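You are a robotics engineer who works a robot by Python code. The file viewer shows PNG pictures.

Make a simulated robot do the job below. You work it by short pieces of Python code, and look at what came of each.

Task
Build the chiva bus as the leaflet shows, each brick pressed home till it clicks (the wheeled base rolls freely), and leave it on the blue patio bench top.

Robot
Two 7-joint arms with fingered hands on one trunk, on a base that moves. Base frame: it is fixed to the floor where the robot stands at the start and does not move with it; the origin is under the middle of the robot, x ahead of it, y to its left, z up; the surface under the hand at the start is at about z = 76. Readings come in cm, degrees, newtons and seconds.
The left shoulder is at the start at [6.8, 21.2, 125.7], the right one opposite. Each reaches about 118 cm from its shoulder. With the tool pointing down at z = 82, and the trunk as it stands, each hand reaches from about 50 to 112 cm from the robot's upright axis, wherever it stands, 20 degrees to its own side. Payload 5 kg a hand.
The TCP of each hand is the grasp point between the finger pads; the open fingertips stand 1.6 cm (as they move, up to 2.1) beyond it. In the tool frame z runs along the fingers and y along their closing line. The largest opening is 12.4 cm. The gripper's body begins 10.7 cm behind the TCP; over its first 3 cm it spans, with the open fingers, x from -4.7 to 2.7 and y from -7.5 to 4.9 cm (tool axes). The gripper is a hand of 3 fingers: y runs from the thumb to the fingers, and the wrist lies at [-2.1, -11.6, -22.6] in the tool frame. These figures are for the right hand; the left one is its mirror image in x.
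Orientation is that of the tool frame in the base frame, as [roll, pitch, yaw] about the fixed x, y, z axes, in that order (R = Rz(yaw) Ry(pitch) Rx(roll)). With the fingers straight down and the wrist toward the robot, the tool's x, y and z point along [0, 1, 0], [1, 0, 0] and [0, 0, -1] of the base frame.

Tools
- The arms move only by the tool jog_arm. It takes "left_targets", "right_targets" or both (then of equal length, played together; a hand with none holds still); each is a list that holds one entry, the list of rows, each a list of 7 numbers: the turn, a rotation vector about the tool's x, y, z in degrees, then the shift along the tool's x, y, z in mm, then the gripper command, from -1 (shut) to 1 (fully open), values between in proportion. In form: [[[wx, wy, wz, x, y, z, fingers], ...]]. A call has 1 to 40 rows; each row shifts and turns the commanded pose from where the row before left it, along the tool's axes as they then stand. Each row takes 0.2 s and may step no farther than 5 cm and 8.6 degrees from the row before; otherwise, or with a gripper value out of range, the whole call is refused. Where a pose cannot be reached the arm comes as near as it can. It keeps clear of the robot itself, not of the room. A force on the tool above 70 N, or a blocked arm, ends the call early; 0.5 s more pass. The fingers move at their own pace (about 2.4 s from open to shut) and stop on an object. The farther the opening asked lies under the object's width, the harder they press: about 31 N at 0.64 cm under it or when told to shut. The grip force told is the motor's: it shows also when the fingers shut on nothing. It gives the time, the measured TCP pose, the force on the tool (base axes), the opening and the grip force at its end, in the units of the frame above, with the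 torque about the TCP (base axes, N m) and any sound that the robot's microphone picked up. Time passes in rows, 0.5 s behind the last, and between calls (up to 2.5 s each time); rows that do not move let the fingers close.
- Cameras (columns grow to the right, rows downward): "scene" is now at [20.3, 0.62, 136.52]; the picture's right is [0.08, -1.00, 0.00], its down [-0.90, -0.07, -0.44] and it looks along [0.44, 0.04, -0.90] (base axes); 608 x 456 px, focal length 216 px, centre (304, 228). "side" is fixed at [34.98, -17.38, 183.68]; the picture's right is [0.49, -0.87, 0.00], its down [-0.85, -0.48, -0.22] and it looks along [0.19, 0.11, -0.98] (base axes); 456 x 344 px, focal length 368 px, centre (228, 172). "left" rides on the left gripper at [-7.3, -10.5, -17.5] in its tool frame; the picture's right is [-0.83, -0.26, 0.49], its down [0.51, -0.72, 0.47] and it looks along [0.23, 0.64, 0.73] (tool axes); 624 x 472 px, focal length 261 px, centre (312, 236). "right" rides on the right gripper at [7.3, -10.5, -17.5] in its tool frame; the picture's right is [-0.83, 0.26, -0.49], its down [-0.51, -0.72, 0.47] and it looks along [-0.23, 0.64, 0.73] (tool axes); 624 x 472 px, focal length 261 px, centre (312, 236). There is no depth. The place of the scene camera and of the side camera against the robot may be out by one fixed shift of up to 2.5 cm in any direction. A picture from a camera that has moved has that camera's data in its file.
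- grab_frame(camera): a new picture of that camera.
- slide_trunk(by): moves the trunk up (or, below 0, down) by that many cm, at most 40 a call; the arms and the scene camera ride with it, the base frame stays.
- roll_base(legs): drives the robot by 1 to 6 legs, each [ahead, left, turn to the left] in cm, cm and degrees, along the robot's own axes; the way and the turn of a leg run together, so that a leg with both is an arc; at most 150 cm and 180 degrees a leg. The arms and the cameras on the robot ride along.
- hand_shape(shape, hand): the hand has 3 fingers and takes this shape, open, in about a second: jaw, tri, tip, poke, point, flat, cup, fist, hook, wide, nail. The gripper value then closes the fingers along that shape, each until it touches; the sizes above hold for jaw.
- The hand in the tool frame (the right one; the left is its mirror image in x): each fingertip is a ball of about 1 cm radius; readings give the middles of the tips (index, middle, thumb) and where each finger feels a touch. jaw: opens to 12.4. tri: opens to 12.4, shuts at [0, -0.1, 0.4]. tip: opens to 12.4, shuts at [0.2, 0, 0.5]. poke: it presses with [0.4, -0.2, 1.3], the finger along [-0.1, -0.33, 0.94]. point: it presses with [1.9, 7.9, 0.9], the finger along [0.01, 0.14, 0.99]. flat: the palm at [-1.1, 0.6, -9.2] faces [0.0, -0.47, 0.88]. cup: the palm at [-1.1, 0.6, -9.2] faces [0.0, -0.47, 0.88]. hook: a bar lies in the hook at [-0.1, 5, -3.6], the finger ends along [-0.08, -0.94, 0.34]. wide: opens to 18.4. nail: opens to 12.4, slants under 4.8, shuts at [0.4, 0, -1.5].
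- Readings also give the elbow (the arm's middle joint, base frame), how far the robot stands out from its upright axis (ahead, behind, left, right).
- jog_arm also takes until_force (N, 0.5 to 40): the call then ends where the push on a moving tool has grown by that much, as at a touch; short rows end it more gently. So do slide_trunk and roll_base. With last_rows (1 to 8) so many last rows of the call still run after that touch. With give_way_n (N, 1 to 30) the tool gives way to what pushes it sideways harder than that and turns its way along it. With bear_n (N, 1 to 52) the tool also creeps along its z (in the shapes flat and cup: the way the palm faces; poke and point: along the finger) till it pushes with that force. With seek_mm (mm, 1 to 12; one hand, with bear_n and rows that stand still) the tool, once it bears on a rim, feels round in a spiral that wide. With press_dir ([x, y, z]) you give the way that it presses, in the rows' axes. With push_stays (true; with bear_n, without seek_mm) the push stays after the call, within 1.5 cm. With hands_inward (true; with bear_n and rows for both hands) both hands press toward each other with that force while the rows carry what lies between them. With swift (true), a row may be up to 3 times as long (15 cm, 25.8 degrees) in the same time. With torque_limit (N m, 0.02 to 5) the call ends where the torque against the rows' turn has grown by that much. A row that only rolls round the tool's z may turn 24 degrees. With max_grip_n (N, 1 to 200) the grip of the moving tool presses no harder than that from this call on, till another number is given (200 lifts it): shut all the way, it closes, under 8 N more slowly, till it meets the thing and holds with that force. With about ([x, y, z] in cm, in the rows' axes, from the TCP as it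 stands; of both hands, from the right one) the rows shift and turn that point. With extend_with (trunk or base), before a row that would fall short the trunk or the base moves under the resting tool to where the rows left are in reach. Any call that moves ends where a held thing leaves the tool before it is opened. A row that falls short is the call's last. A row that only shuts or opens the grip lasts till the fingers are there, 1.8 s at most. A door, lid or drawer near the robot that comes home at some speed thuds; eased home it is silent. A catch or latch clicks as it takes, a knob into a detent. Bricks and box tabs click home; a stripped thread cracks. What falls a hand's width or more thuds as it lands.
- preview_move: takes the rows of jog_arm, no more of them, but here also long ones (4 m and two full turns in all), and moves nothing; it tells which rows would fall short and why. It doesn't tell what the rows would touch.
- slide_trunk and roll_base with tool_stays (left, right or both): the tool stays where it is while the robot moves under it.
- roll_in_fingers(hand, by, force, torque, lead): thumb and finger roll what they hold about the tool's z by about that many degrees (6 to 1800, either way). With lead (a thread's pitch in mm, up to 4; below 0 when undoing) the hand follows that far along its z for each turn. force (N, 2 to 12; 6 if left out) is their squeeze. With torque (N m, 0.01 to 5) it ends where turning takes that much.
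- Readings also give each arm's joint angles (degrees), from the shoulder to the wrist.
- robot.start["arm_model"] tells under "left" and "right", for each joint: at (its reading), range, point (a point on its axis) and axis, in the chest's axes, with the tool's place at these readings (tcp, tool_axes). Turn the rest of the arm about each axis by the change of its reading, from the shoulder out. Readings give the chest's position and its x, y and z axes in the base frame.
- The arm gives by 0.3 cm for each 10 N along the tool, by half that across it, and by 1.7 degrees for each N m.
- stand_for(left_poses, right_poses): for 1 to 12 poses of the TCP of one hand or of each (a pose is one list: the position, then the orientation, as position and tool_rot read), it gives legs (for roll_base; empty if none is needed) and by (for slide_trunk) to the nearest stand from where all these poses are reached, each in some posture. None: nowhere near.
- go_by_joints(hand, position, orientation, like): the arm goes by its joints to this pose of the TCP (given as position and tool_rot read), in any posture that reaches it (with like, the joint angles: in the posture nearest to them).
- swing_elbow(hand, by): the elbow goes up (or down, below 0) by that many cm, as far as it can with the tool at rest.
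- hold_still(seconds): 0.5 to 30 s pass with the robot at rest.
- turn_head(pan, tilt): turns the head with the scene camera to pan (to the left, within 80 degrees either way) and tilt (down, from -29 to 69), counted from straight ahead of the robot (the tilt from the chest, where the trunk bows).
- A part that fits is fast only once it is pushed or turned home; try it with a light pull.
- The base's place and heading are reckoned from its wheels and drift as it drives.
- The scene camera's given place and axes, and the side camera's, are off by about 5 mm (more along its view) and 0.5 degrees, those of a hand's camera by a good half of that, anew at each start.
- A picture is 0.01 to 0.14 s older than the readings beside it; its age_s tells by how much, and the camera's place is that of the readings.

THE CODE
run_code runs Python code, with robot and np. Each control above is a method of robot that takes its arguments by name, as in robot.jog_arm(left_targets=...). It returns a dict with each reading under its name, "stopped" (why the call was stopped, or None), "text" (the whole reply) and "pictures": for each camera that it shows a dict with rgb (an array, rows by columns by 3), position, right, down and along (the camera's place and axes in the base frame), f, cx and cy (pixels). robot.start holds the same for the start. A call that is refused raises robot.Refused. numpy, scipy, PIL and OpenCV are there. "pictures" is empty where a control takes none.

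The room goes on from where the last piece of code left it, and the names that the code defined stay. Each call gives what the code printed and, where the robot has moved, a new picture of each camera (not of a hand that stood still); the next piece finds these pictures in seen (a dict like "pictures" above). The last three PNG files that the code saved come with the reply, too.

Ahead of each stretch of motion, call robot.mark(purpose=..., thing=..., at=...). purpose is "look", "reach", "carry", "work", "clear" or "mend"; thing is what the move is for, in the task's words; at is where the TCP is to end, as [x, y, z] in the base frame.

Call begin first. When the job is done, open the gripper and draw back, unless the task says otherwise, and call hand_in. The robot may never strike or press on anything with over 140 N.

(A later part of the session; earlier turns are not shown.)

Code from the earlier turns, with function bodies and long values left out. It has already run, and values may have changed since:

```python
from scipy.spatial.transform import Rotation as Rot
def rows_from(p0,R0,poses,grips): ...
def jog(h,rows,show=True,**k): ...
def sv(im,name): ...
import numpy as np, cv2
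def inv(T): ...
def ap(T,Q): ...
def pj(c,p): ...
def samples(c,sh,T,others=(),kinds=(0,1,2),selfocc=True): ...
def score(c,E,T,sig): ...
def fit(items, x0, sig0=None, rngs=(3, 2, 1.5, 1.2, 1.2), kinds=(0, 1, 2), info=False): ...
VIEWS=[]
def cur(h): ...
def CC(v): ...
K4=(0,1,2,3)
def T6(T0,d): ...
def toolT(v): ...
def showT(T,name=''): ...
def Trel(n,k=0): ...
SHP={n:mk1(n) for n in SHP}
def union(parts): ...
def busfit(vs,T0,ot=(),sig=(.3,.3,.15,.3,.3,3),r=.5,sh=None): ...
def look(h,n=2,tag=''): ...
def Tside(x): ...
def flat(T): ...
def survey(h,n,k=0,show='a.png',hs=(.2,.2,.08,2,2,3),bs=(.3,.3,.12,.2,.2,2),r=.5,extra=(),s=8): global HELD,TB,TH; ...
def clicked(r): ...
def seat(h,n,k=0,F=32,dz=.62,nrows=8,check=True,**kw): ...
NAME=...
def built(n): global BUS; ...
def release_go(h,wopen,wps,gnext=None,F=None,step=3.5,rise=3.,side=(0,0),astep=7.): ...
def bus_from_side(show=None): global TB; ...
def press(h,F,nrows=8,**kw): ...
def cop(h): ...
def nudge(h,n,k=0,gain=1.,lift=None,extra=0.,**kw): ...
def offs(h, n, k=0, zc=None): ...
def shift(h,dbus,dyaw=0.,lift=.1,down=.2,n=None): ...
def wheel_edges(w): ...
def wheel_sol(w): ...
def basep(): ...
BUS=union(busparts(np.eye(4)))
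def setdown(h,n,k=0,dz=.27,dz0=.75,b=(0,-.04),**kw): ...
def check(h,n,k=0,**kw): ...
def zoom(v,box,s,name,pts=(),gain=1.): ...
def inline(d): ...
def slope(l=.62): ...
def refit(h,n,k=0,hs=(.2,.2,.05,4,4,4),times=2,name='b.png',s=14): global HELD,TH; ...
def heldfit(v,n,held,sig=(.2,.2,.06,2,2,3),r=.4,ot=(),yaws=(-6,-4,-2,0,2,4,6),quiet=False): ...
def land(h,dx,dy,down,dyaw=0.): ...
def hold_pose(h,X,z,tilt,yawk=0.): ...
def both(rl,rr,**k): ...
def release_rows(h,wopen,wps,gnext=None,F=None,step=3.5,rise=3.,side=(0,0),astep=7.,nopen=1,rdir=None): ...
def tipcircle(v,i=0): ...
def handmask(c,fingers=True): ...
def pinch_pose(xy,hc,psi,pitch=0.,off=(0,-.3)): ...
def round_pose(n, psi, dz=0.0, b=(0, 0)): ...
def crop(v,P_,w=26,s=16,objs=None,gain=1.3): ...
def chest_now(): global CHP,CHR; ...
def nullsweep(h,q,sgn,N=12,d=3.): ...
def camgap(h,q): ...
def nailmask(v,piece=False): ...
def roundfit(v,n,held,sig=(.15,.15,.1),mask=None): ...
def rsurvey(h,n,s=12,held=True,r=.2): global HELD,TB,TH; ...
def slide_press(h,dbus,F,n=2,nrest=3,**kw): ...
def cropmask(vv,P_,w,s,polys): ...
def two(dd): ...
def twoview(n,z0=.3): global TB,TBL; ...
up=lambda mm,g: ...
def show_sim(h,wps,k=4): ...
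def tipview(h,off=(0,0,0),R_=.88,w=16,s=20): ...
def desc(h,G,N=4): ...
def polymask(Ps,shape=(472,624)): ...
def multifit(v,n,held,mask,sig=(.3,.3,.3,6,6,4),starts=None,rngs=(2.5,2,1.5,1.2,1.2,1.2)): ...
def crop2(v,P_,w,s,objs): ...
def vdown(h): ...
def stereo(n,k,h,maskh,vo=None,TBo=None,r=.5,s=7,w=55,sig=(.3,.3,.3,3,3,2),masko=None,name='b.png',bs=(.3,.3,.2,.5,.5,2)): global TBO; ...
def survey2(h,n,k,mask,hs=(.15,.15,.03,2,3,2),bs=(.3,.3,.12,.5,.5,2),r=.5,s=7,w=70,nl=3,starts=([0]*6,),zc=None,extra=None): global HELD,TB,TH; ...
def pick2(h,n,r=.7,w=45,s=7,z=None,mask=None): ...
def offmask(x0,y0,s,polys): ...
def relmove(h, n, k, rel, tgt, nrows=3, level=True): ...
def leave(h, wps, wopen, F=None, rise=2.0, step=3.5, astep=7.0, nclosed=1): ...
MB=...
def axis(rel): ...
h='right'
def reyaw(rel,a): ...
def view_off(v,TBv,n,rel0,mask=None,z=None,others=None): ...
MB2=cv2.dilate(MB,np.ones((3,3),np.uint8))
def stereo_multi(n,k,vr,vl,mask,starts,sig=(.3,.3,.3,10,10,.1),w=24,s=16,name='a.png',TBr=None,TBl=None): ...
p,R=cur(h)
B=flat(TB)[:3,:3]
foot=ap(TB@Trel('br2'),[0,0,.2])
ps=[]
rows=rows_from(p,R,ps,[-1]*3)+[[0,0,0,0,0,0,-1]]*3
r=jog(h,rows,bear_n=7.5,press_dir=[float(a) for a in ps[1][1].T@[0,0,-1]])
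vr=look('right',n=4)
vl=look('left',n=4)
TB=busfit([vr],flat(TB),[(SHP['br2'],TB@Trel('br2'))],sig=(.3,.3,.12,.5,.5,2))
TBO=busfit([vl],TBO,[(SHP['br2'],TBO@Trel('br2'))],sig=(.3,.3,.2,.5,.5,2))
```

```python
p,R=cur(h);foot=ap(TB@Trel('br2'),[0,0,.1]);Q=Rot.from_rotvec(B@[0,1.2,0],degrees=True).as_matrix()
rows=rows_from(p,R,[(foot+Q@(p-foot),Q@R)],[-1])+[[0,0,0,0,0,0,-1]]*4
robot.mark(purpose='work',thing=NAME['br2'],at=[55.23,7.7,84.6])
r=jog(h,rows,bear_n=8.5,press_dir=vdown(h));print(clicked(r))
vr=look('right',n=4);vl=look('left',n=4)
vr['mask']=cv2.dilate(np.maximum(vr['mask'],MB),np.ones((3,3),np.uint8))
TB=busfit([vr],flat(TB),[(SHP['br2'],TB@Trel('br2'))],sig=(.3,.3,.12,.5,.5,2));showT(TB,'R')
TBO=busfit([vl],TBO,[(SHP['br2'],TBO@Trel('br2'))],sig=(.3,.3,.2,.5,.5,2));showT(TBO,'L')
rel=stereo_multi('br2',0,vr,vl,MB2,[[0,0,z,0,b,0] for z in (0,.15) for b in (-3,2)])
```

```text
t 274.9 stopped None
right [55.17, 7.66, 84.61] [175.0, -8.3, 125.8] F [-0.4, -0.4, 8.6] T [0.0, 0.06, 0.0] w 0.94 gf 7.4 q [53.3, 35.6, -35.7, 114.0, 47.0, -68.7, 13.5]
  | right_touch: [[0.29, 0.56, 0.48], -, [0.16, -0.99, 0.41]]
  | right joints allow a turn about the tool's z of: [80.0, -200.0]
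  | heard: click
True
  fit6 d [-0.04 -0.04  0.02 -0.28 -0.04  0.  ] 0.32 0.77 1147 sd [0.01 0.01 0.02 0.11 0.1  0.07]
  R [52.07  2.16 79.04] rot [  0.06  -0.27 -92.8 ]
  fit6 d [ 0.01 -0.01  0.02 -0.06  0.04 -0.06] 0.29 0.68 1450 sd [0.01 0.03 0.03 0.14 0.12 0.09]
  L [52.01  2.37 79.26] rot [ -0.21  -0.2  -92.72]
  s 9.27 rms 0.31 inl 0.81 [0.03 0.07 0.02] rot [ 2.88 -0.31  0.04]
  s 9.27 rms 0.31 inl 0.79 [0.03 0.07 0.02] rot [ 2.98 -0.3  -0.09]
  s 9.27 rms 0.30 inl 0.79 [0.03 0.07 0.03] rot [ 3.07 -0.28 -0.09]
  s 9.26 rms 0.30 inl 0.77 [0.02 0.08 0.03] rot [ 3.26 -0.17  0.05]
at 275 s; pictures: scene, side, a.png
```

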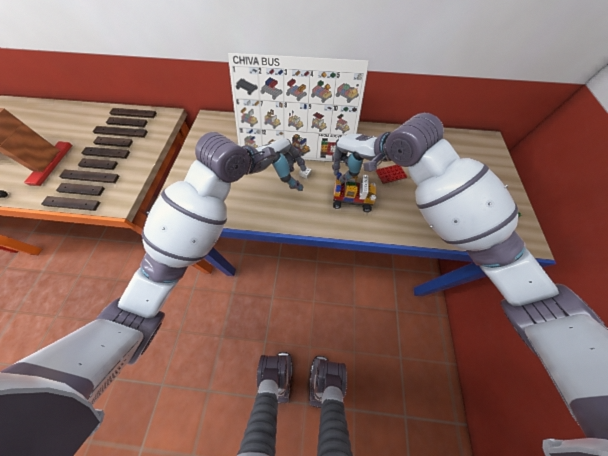

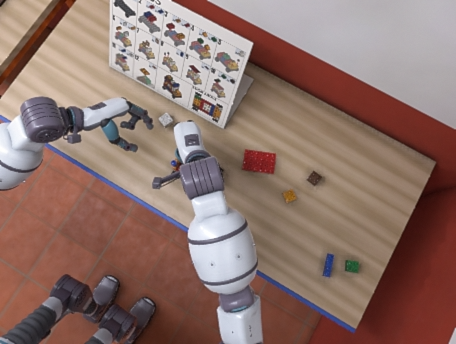

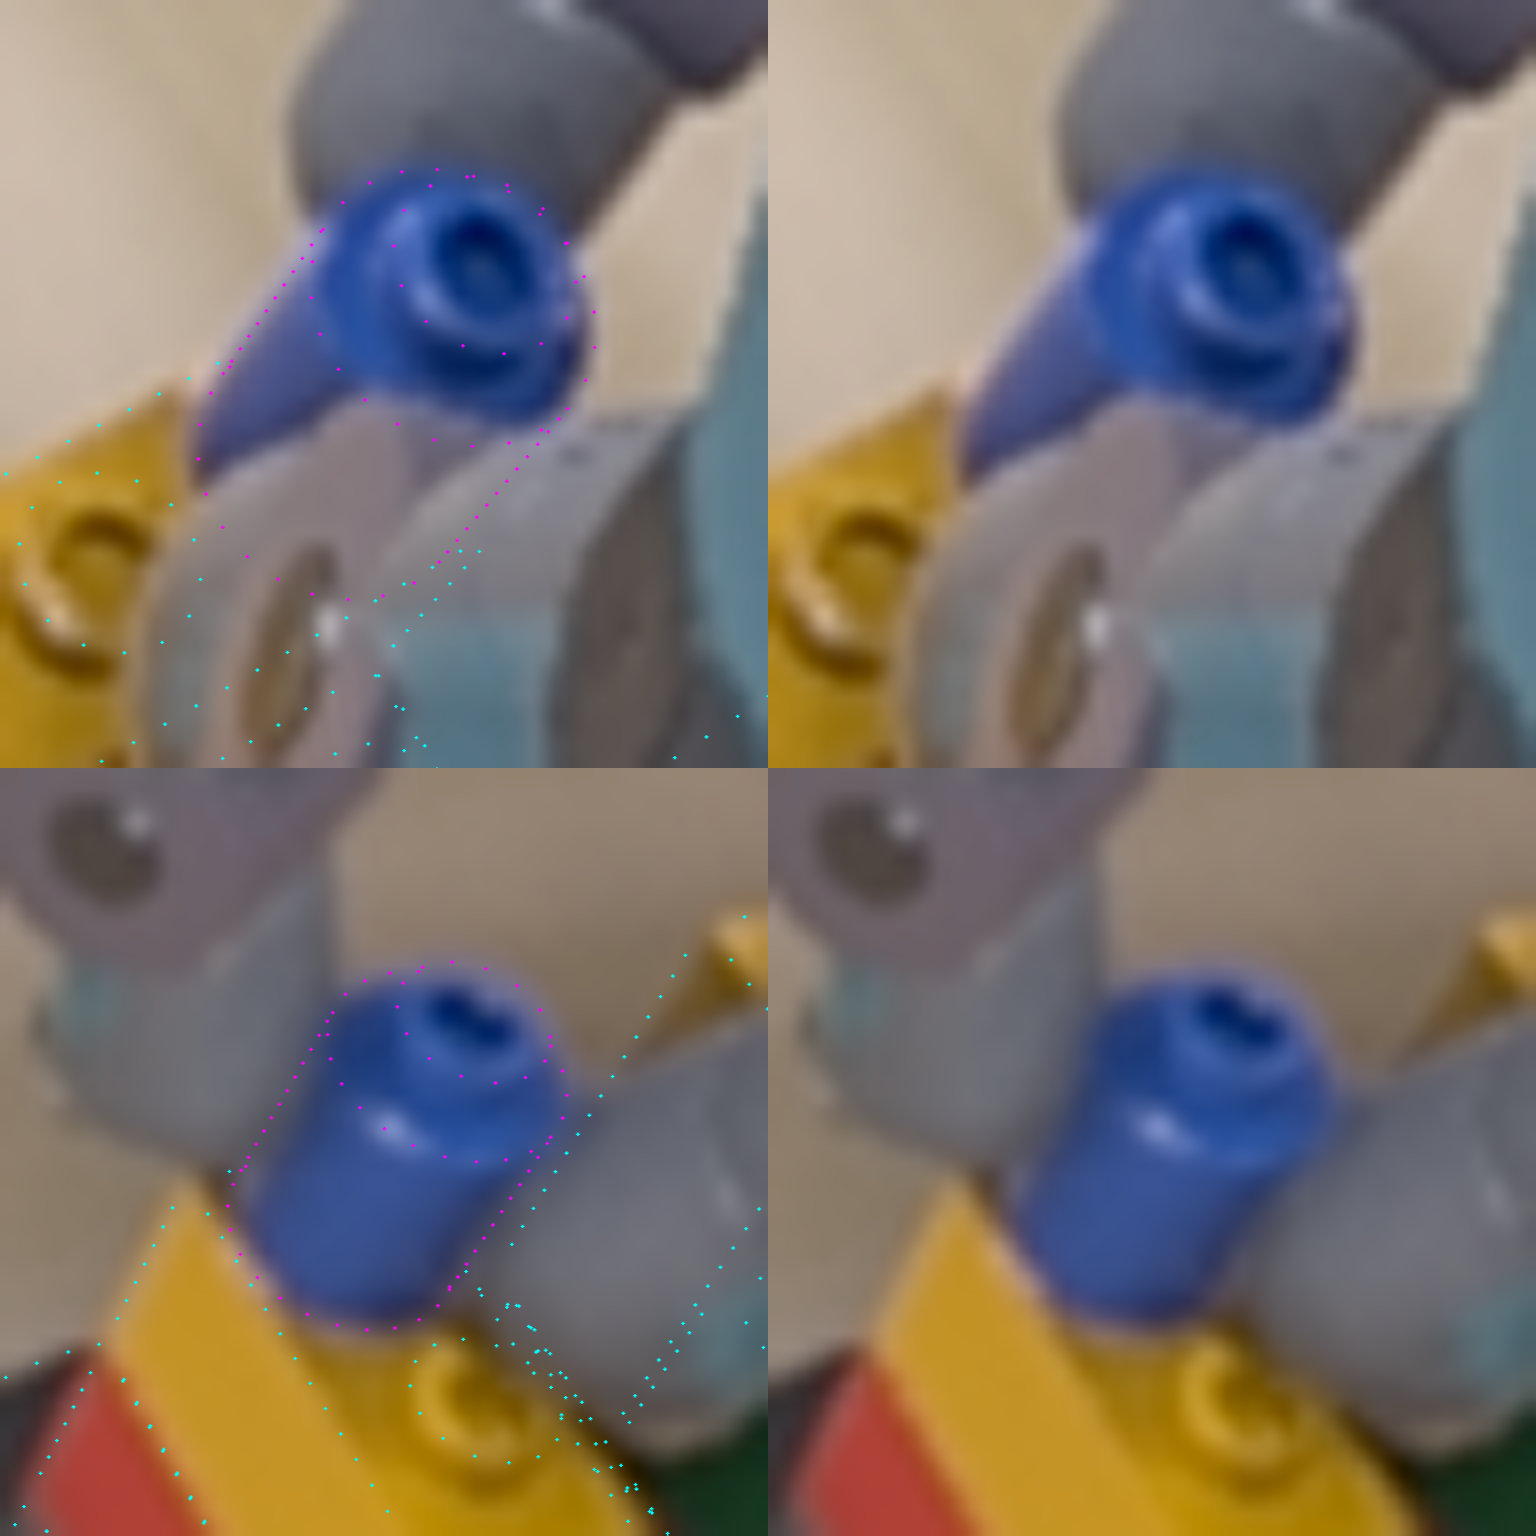

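```python
built('br2')
last=None
for i,v in enumerate(VIEWS):
    t=v['tips'];key=(v['hand'],np.round(t[0],1).tolist())
    if v['t']>120 and key!=last: print(i,v['hand'],v['t'],v['tag'],t[0],t[2],'span %.2f'%(t[0][1]-t[2][1]), 'mid',np.round(t[1],1))
    last=key
```

```text
4 mid [ 1.3 -0.4 -7. ]
77 right 173.3 wr2 over [ 0.66  1.3  -1.52] [ 0.37 -1.71 -1.53] span 3.01 mid [-1.2 -0.4 -6.8]
78 right 174.5 wr2 over [ 0.65  1.31 -1.41] [ 0.37 -1.71 -1.53] span 3.02 mid [-1.2 -0.4 -6.8]
79 left 174.5 wr2 set L [0.07 3.92 0.53] [ 0.11 -4.01  0.27] span 7.93 mid [ 1.3 -0.4 -7. ]
80 right 174.5 wr2 set [ 0.65  1.31 -1.41] [ 0.37 -1.71 -1.53] span 3.02 mid [-1.2 -0.4 -6.8]
81 right 175.5 wr2 set [ 0.6   1.23 -1.52] [ 0.37 -1.71 -1.53] span 2.94 mid [-1.2 -0.4 -6.9]
82 left 175.5 wr2 set L [0.07 3.92 0.53] [ 0.   -3.95  0.25] span 7.87 mid [ 1.4 -0.3 -7.1]
83 right 176.7 wr2 set [ 0.6   1.23 -1.52] [ 0.28 -1.77 -1.68] span 3.00 mid [-1.2 -0.4 -6.9]
84 left 176.7 wr2 set L [0.07 3.92 0.53] [ 0.   -3.95  0.25] span 7.87 mid [ 1.4 -0.3 -7.1]
85 right 179.0 wr2 set [ 0.54  1.94 -1.46] [ 0.29 -1.97 -1.61] span 3.91 mid [-1.3 -0.4 -5.8]
86 left 179.0 wr2 set L [0.02 3.83 0.5 ] [ 0.06 -4.09  0.3 ] span 7.92 mid [ 1.4 -0.3 -7.1]
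87 right 181.9 wr2 set [ 0.7   0.62 -1.63] [ 0.3  -0.96 -1.64] span 1.58 mid [-1.2 -0.3 -7. ]
88 left 181.9 wr2 set L [0.02 3.84 0.49] [-0.13 -4.09  0.34] span 7.93 mid [ 1.4 -0.3 -7.1]
89 right 187.0 screen hover [0.07 5.22 0.4 ] [ 0.03 -5.38  0.29] span 10.60 mid [-1.3 -0.4 -5.8]
90 left 187.0 yel14 hover [-0.01  5.2   0.52] [ 0.04 -5.34  0.26] span 10.54 mid [ 1.3 -0.4 -5.7]
91 right 189.9 screen grip [ 0.1   3.86 -0.39] [ 0.14 -3.89 -0.47] span 7.75 mid [-1.3 -0.5 -6.8]
92 left 189.9 yel14 grip [0.1  3.86 0.49] [-0.05 -3.88  0.41] span 7.74 mid [ 1.3 -0.4 -6.5]
93 right 194.0 screen over [ 0.05  3.83 -0.44] [ 0.11 -4.   -0.6 ] span 7.83 mid [-1.3 -0.3 -7. ]
94 left 194.0 screen other [0.1  3.86 0.49] [-0.05 -3.88  0.41] span 7.74 mid [ 1.3 -0.3 -7.1]
95 right 194.9 screen over [ 0.05  3.83 -0.44] [ 0.11 -4.   -0.6 ] span 7.83 mid [-1.3 -0.3 -7. ]
96 left 194.9 screen other [0.1  3.86 0.49] [-0.05 -3.88  0.41] span 7.74 mid [ 1.3 -0.3 -7.1]
97 right 196.0 screen over [ 0.05  3.83 -0.44] [ 0.11 -4.   -0.6 ] span 7.83 mid [-1.3 -0.3 -7. ]
98 left 196.0 screen other [0.1  3.86 0.49] [-0.05 -3.88  0.41] span 7.74 mid [ 1.3 -0.3 -7.1]
99 right 198.0 screen over [ 0.28  3.83 -0.55] [ 0.08 -3.84 -0.62] span 7.67 mid [-1.3 -0.3 -7. ]
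100 left 198.0 screen other [0.1  3.86 0.49] [-0.05 -3.88  0.41] span 7.74 mid [ 1.3 -0.3 -7.1]
104 right 202.7 hold [ 0.06  3.98 -0.46] [ 0.11 -4.15 -0.59] span 8.13 mid [-1.3 -0.4 -5.7]
105 left 204.0 yel14 over [0.1  3.86 0.49] [-0.08 -3.9   0.4 ] span 7.76 mid [ 1.3 -0.2 -7.1]
106 right 204.0 yel14 other [ 0.07  3.9  -0.32] [ 0.08 -4.07 -0.58] span 7.97 mid [-1.3 -0.2 -7. ]
107 left 204.9 yel14 over [-0.04  3.95  0.49] [-0.08 -3.9   0.4 ] span 7.85 mid [ 1.3 -0.2 -7.1]
108 right 204.9 yel14 other [ 0.07  3.9  -0.32] [ 0.08 -4.07 -0.58] span 7.97 mid [-1.3 -0.3 -7.2]
109 left 206.0 yel14 over [0.03 3.83 0.49] [-0.1  -3.94  0.25] span 7.77 mid [ 1.3 -0.2 -7.1]
111 right 212.7 win2 hover [0.04 2.98 0.54] [ 0.06 -3.28  0.32] span 6.26 mid [-1.3 -0.4 -5.7]
112 left 212.7 win1 hover [-0.07  3.06  0.51] [ 0.07 -3.21  0.45] span 6.27 mid [ 1.3 -0.4 -5.7]
113 right 215.8 win2 grip [0.23 1.07 0.46] [-0.13 -1.91  0.43] span 2.98 mid [-1.2 -0.5 -6.3]
114 left 215.8 win1 grip [-0.28  1.31  0.47] [-0.02 -1.69  0.33] span 3.00 mid [ 1.3 -0.4 -6.5]
115 left 218.5 win1 over [-0.28  1.41  0.51] [-0.02 -1.69  0.33] span 3.10 mid [ 1.2 -0.2 -7.1]
116 right 218.5 win1 other [0.23 1.07 0.46] [-0.01 -1.87  0.26] span 2.94 mid [-1.2 -0.3 -7.1]
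117 left 219.4 win1 over [-0.28  1.41  0.51] [-0.02 -1.69  0.33] span 3.10 mid [ 1.2 -0.2 -7.1]
118 right 219.4 win1 other [0.23 1.07 0.46] [-0.01 -1.87  0.26] span 2.94 mid [-1.2 -0.3 -7.1]
119 left 220.4 win1 over [-0.28  1.41  0.51] [-0.02 -1.69  0.33] span 3.10 mid [ 1.2 -0.2 -7.1]
120 right 220.4 win1 other [0.23 1.07 0.46] [-0.01 -1.87  0.26] span 2.94 mid [-1.2 -0.3 -7.1]
121 left 222.1 win1 over [-0.28  1.41  0.51] [-0.02 -1.69  0.33] span 3.10 mid [ 1.2 -0.2 -7.1]
122 right 222.1 win1 other [0.23 1.07 0.46] [-0.01 -1.87  0.26] span 2.94 mid [-1.2 -0.3 -7.1]
123 left 224.6 win1 top [-0.29  1.32  0.51] [ 0.  -1.5  0.3] span 2.82 mid [ 1.2 -0.4 -5.6]
124 right 224.6 win1 top R [0.23 1.07 0.46] [-0.01 -1.87  0.26] span 2.94 mid [-1.2 -0.3 -7.1]
125 left 226.7 win1 pressed [-0.32  0.58  0.51] [ 0.11 -0.75  0.4 ] span 1.33 mid [ 1.1 -0.4 -6.5]
126 right 226.7 win1 pressed R [0.23 1.07 0.46] [-0.01 -1.87  0.26] span 2.94 mid [-1.2 -0.3 -7.1]
129 left 236.0 win2 other [-0.05  3.63  0.52] [-0.04 -3.79  0.38] span 7.42 mid [ 1.3 -0.5 -5.6]
130 right 236.7 win2 over [0.23 1.07 0.46] [-0.01 -1.87  0.26] span 2.94 mid [-1.2 -0.3 -7.1]
131 left 236.7 win2 other [-0.05  3.63  0.52] [-0.04 -3.79  0.38] span 7.42 mid [ 1.3 -0.5 -5.6]
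132 right 237.6 win2 over [0.23 1.07 0.46] [-0.01 -1.87  0.26] span 2.94 mid [-1.2 -0.3 -7.1]
133 left 237.6 win2 other [-0.05  3.63  0.52] [-0.04 -3.79  0.38] span 7.42 mid [ 1.3 -0.5 -5.6]
134 right 239.0 win2 over [0.23 1.07 0.46] [-0.01 -1.87  0.26] span 2.94 mid [-1.2 -0.3 -7.1]
135 left 239.0 win2 other [-0.05  3.63  0.52] [-0.04 -3.79  0.38] span 7.42 mid [ 1.3 -0.5 -5.6]
136 right 241.5 win2 top [0.25 1.03 0.56] [ 0.06 -1.42  0.35] span 2.45 mid [-1.3 -0.3 -5.7]
137 left 241.5 win2 top L [-0.05  3.63  0.52] [-0.04 -3.79  0.38] span 7.42 mid [ 1.3 -0.5 -5.6]
139 right 248.1 br1 hover [0.13 2.94 0.53] [-0.04 -3.14  0.34] span 6.08 mid [-1.3 -0.4 -5.7]
140 right 250.5 br1 grip [0.33 1.14 0.46] [ 0.03 -1.89  0.42] span 3.03 mid [-1.3 -0.5 -5.9]
141 right 253.7 br1 over [0.28 1.17 0.58] [-0.05 -1.85  0.27] span 3.02 mid [-1.3 -0.2 -7.1]
142 left 253.7 br1 other [-0.05  3.63  0.52] [-0.04 -3.79  0.38] span 7.42 mid [ 1.3 -0.5 -5.6]
143 right 254.6 br1 over [0.28 1.17 0.58] [ 0.06 -1.77  0.38] span 2.94 mid [-1.3 -0.2 -7.1]
144 left 254.6 br1 other [-0.05  3.63  0.52] [-0.04 -3.79  0.38] span 7.42 mid [ 1.3 -0.5 -5.6]
145 right 255.4 br1 over [0.28 1.17 0.58] [ 0.06 -1.77  0.38] span 2.94 mid [-1.3 -0.2 -7.1]
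146 left 255.4 br1 other [-0.05  3.63  0.52] [-0.04 -3.79  0.38] span 7.42 mid [ 1.3 -0.5 -5.6]
147 right 257.2 br1 over [0.28 1.17 0.58] [ 0.03 -1.75  0.23] span 2.92 mid [-1.3 -0.2 -7.1]
148 left 257.2 br1 other [-0.05  3.63  0.52] [-0.04 -3.79  0.38] span 7.42 mid [ 1.3 -0.5 -5.6]
149 right 257.2  [0.28 1.17 0.58] [ 0.03 -1.75  0.23] span 2.92 mid [-1.3 -0.2 -7.1]
150 left 257.2  [-0.05  3.63  0.52] [-0.04 -3.79  0.38] span 7.42 mid [ 1.3 -0.5 -5.6]
151 right 262.7 br2 hover [0.07 2.63 0.52] [ 0.01 -2.7   0.34] span 5.33 mid [-1.2 -0.4 -5.8]
152 left 262.7  [-0.05  3.63  0.52] [-0.04 -3.79  0.38] span 7.42 mid [ 1.3 -0.5 -5.6]
153 right 265.4  [0.32 1.26 0.53] [-0.03 -1.82  0.28] span 3.08 mid [-1.3 -0.4 -6.7]
155 left 268.1 br2 other [-0.05  3.63  0.52] [-0.04 -3.79  0.38] span 7.42 mid [ 1.3 -0.5 -5.6]
156 right 269.0 br2 over [0.32 1.26 0.53] [-0.03 -1.82  0.28] span 3.08 mid [-1.2 -0.3 -7.1]
157 left 269.0 br2 other [-0.05  3.63  0.52] [-0.04 -3.79  0.38] span 7.42 mid [ 1.3 -0.5 -5.6]
158 right 270.0 br2 over [0.32 1.26 0.53] [-0.03 -1.82  0.28] span 3.08 mid [-1.2 -0.3 -7.1]
159 left 270.0 br2 other [-0.05  3.63  0.52] [-0.04 -3.79  0.38] span 7.42 mid [ 1.3 -0.5 -5.6]
160 right 270.0  [0.32 1.26 0.53] [-0.03 -1.82  0.28] span 3.08 mid [-1.2 -0.3 -7.1]
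161 left 270.0  [-0.05  3.63  0.52] [-0.04 -3.79  0.38] span 7.42 mid [ 1.3 -0.5 -5.6]
162 right 272.1 br2 over [0.23 1.3  0.56] [ 0.22 -1.81  0.33] span 3.11 mid [-1.2 -0.3 -7.1]
163 left 272.1 br2 other [-0.05  3.63  0.52] [-0.04 -3.79  0.38] span 7.42 mid [ 1.3 -0.5 -5.6]
164 right 272.1  [0.23 1.3  0.56] [ 0.22 -1.81  0.33] span 3.11 mid [-1.2 -0.3 -7.1]
165 left 272.1  [-0.05  3.63  0.52] [-0.04 -3.79  0.38] span 7.42 mid [ 1.3 -0.5 -5.6]
166 right 273.6  [0.23 1.3  0.56] [ 0.09 -1.74  0.33] span 3.04 mid [-1.2 -0.3 -7.1]
167 left 273.6  [-0.05  3.63  0.52] [-0.04 -3.79  0.38] span 7.42 mid [ 1.3 -0.5 -5.6]
168 right 274.9  [0.21 1.15 0.54] [ 0.18 -1.82  0.44] span 2.97 mid [-1.2 -0.3 -7.1]
169 left 274.9  [-0.05  3.63  0.52] [-0.04 -3.79  0.38] span 7.42 mid [ 1.3 -0.5 -5.6]
at 275 s; pictures: none, as the robot has not moved
```

```python
ims=[]
for i,P_ in ((94,None),(96,None),(79,None),(86,None)):
    v=VIEWS[i];rv=[w for w in VIEWS if w['hand']=='right' and w['t']==v['t']][0];c=rv['tool'][0]
    q=pj(CC(v),c);print(i,q,v['position'],c,Rot.from_matrix(rv['tool'][1]).as_euler('xyz',degrees=True))
    w=65;x0=int(np.clip(q[0]-w,0,624-2*w));y0=int(np.clip(q[1]-w,0,472-2*w))
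    ims.append(zoom(v,(x0,y0,x0+2*w,y0+2*w),6,None,gain=1.4))
sv(np.vstack([np.hstack(ims[:2]),np.hstack(ims[2:])]),'a.png')
ims=[]
for i in (89,91,93,104):
    v=VIEWS[i];ims.append(zoom(v,(240,210,400,370),5,None,gain=1.4))
sv(np.vstack([np.hstack(ims[:2]),np.hstack(ims[2:])]),'b.png')
for i,v in enumerate(VIEWS[:77]):
    t=v['tips']
    if v['t']>100: print(i,v['hand'],v['t'],v['tag'],t[0],t[2],'span %.2f'%(t[0][1]-t[2][1]))
```

```text
94 [578.29 117.78] [ 40.48  15.62 102.37] [52.41  0.18 84.35] [178.7    6.62  86.15]
96 [589.68 125.95] [ 40.48  15.61 102.36] [51.94 -0.38 83.44] [178.     6.92  86.05]
79 [413.68 235.39] [42.03 10.28 99.47] [54.73 -3.47 81.15] [179.93   0.18 161.04]
86 [413.02 230.48] [42.05 10.26 99.43] [54.77 -3.25 81.83] [-179.5     0.    164.87]
35 right 100.6 green1 over [0.92 2.05 0.53] [ 0.05 -2.4   0.33] span 4.45
36 right 102.3 green1 over [0.92 2.05 0.53] [-0.12 -2.38  0.22] span 4.43
37 right 105.1  [0.8  2.02 0.53] [ 0.04 -2.39  0.32] span 4.41
38 right 105.1 green1 over [0.8  2.02 0.53] [ 0.04 -2.39  0.32] span 4.41
39 right 107.0 green1 over [0.75 2.12 0.51] [ 0.04 -2.39  0.32] span 4.51
40 right 114.0 slope hover [-0.03  3.58  0.49] [ 0.   -3.84  0.32] span 7.42
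41 right 116.6 slope grip [0.09 2.09 0.5 ] [-0.36 -2.47  0.28] span 4.56
42 right 119.9 slope over [0.37 2.1  0.55] [ 0.18 -2.45  0.41] span 4.55
43 right 120.7 slope over [0.37 2.1  0.55] [ 0.18 -2.45  0.41] span 4.55
44 right 121.4 slope over [0.37 2.1  0.55] [ 0.26 -2.32  0.39] span 4.42
45 right 123.2 slope over [0.37 2.1  0.55] [ 0.19 -2.41  0.42] span 4.51
46 right 129.1 wr1 hover [0.03 2.59 0.57] [ 0.02 -2.81  0.31] span 5.40
47 left 129.1  [0.04 5.26 0.5 ] [ 0.07 -5.27  0.37] span 10.53
48 right 132.0 wr1 low [0.03 2.59 0.57] [ 0.02 -2.81  0.31] span 5.40
49 right 134.0 wr1 grip [0.29 0.81 0.61] [ 0.11 -1.47  0.4 ] span 2.28
50 left 134.0  [0.07 3.92 0.53] [ 0.02 -4.09  0.31] span 8.01
51 right 135.2 wr1 over [0.36 0.53 0.46] [ 0.09 -1.07  0.32] span 1.60
52 left 135.2  [0.07 3.92 0.53] [ 0.02 -4.09  0.31] span 8.01
53 right 139.8 wr1 hover [ 0.54  2.26 -1.5 ] [ 0.22 -2.46 -1.68] span 4.72
54 left 139.8  [0.07 3.92 0.53] [ 0.02 -4.09  0.31] span 8.01
55 right 140.9  [ 0.54  2.26 -1.5 ] [ 0.33 -2.33 -1.53] span 4.59
56 right 142.2  [ 0.54  2.26 -1.5 ] [ 0.33 -2.33 -1.53] span 4.59
57 left 142.2  [0.07 3.92 0.53] [ 0.02 -4.09  0.31] span 8.01
58 right 145.4 wr1 nail grip [ 0.63  1.29 -1.55] [ 0.3  -1.73 -1.63] span 3.02
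59 right 146.6 wr1 lifted [ 0.63  1.29 -1.55] [ 0.3  -1.73 -1.63] span 3.02
60 right 148.7 wr1 over [ 0.63  1.29 -1.55] [ 0.3  -1.73 -1.63] span 3.02
61 left 148.7 wr1 over L [0.07 3.92 0.53] [ 0.02 -4.09  0.31] span 8.01
62 right 149.8 wr1 over [ 0.63  1.29 -1.55] [ 0.3  -1.73 -1.63] span 3.02
63 right 150.9 wr1 over [ 0.63  1.29 -1.55] [ 0.41 -1.63 -1.61] span 2.92
64 right 151.7 wr1 over [ 0.63  1.29 -1.55] [ 0.41 -1.63 -1.61] span 2.92
65 right 153.1 wr1 over [ 0.63  1.29 -1.55] [ 0.4  -1.73 -1.72] span 3.02
66 right 154.5 wr1 over [ 0.63  1.29 -1.55] [ 0.18 -1.69 -1.56] span 2.98
67 right 155.7 wr1 over [ 0.49  1.17 -1.65] [ 0.32 -1.79 -1.61] span 2.96
68 right 157.8 wr1 loose [ 0.5   1.76 -1.54] [ 0.21 -2.01 -1.62] span 3.77
69 right 160.7 wr1 press [ 0.69  0.52 -1.59] [ 0.27 -1.03 -1.66] span 1.55
70 right 164.1 wr2 hover [ 0.45  2.3  -1.42] [ 0.26 -2.34 -1.73] span 4.64
71 left 164.1 bus after wr1 [0.07 3.92 0.53] [ 0.01 -4.12  0.36] span 8.04
72 right 166.3 wr2 down [ 0.43  2.32 -1.47] [ 0.26 -2.34 -1.73] span 4.66
73 right 167.4 wr2 grip [ 0.58  1.44 -1.36] [ 0.36 -1.77 -1.59] span 3.21
74 right 168.9 wr2 lifted [ 0.66  1.3  -1.52] [ 0.37 -1.71 -1.53] span 3.01
75 right 172.2 wr2 over [ 0.66  1.3  -1.52] [ 0.37 -1.71 -1.53] span 3.01
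76 left 172.2 wr2 over L [0.07 3.92 0.53] [ 0.01 -4.12  0.36] span 8.04
at 275 s; pictures: a.png, b.png
```

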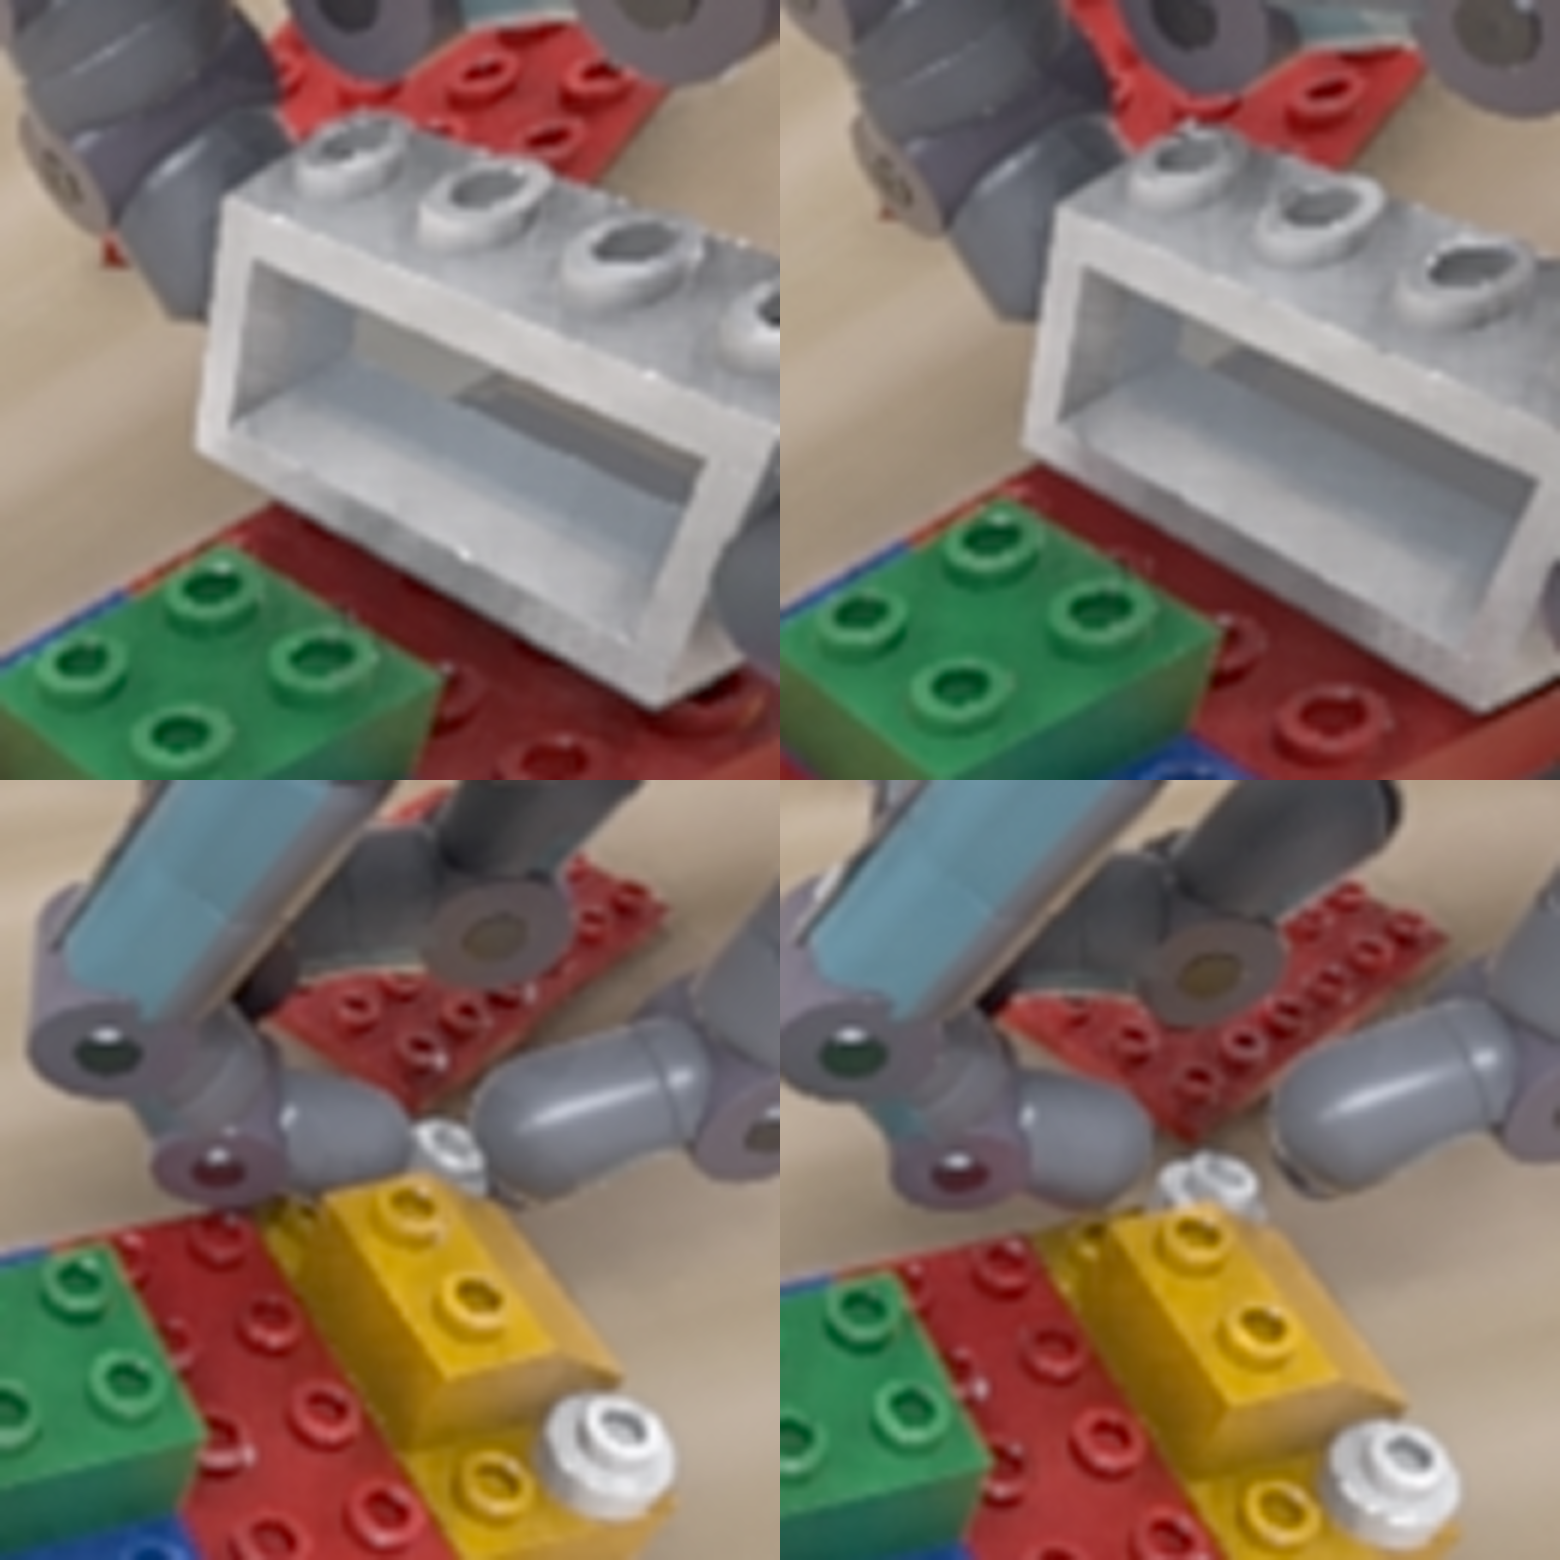

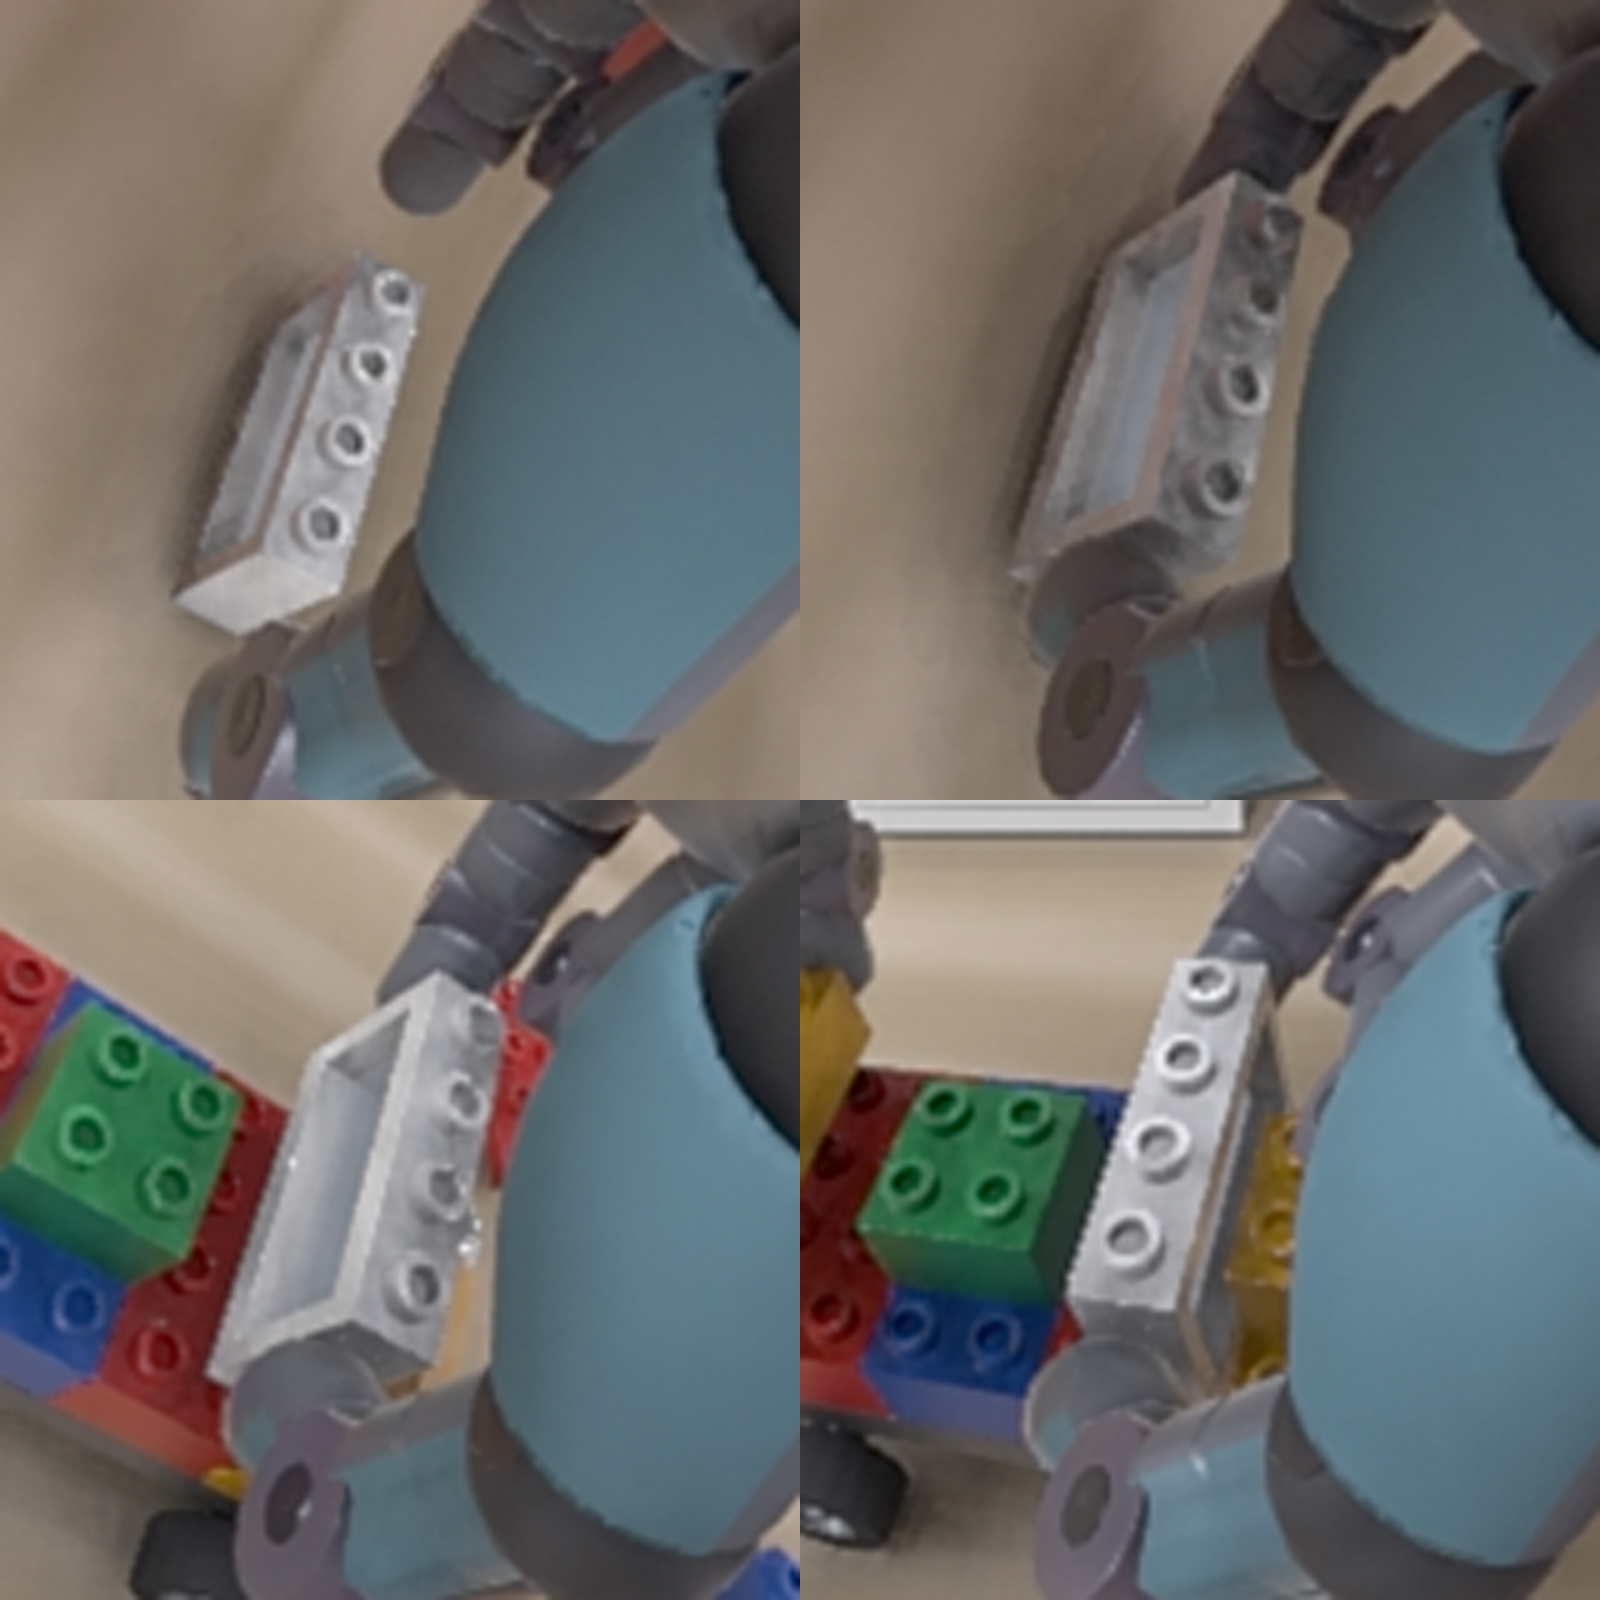

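```python
def ray(v,q):
    c=CC(v);d=c['along']+c['right']*(q[0]-c['cx'])/c['f']+c['down']*(q[1]-c['cy'])/c['f'];return c['position'],d
def tool_hit(v,Tt,q,x):
    o,d=ray(v,q);Ti=inv(Tt);o=ap(Ti,o);d=Ti[:3,:3]@d;t=(x-o[0])/d[0];return o+t*d
ims=[]
for i in (94,96):
    v=VIEWS[i];rv=VIEWS[i-1];Tt=toolT(rv).copy();Tt[:3,3]+=[-.06,.22,.25]
    box=(515,105,585,185);a=np.clip(zoom(v,box,11,None,gain=1.5),0,255).astype(np.uint8).copy()
    tp=rv['tips'][0]
    for th in np.arange(0,360,10):
        q=pj(CC(v),ap(Tt,tp+[0,np.cos(np.radians(th)),np.sin(np.radians(th))]));cv2.circle(a,(int((q[0]-box[0]+.5)*11),int((q[1]-box[1]+.5)*11)),2,(255,255,0),-1)
    q=pj(CC(v),ap(Tt,tp));cv2.circle(a,(int((q[0]-box[0]+.5)*11),int((q[1]-box[1]+.5)*11)),4,(255,0,0),-1)
    ims.append(a);print(tp,ap(inv(Tt),v['position']))
sv(np.hstack(ims),'a.png')
ims=[]
for i in (91,93,104):
    v=VIEWS[i];Tt=toolT(v);box=(272,305,332,370);a=np.clip(zoom(v,box,10,None,gain=1.7),0,255).astype(np.uint8).copy();tp=v['tips'][2]+[-.08,-.17,0]
    for th in np.arange(0,360,10):
        q=pj(CC(v),ap(Tt,tp+[0,np.cos(np.radians(th)),np.sin(np.radians(th))]));cv2.circle(a,(int((q[0]-box[0]+.5)*10),int((q[1]-box[1]+.5)*10)),2,(255,255,0),-1)
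    ims.append(a)
sv(np.hstack(ims),'b.png')
# side view of my own left hand in tip shape, from the right camera
v=VIEWS[158];sv(zoom(v,(110,120,300,225),8,None,gain=1.5),'c.png')
```

```text
[ 0.05  3.83 -0.44] [ 12.25 -12.42 -19.6 ]
[ 0.05  3.83 -0.44] [ 12.59 -11.74 -20.77]
at 275 s; pictures: a.png, b.png, c.png
```

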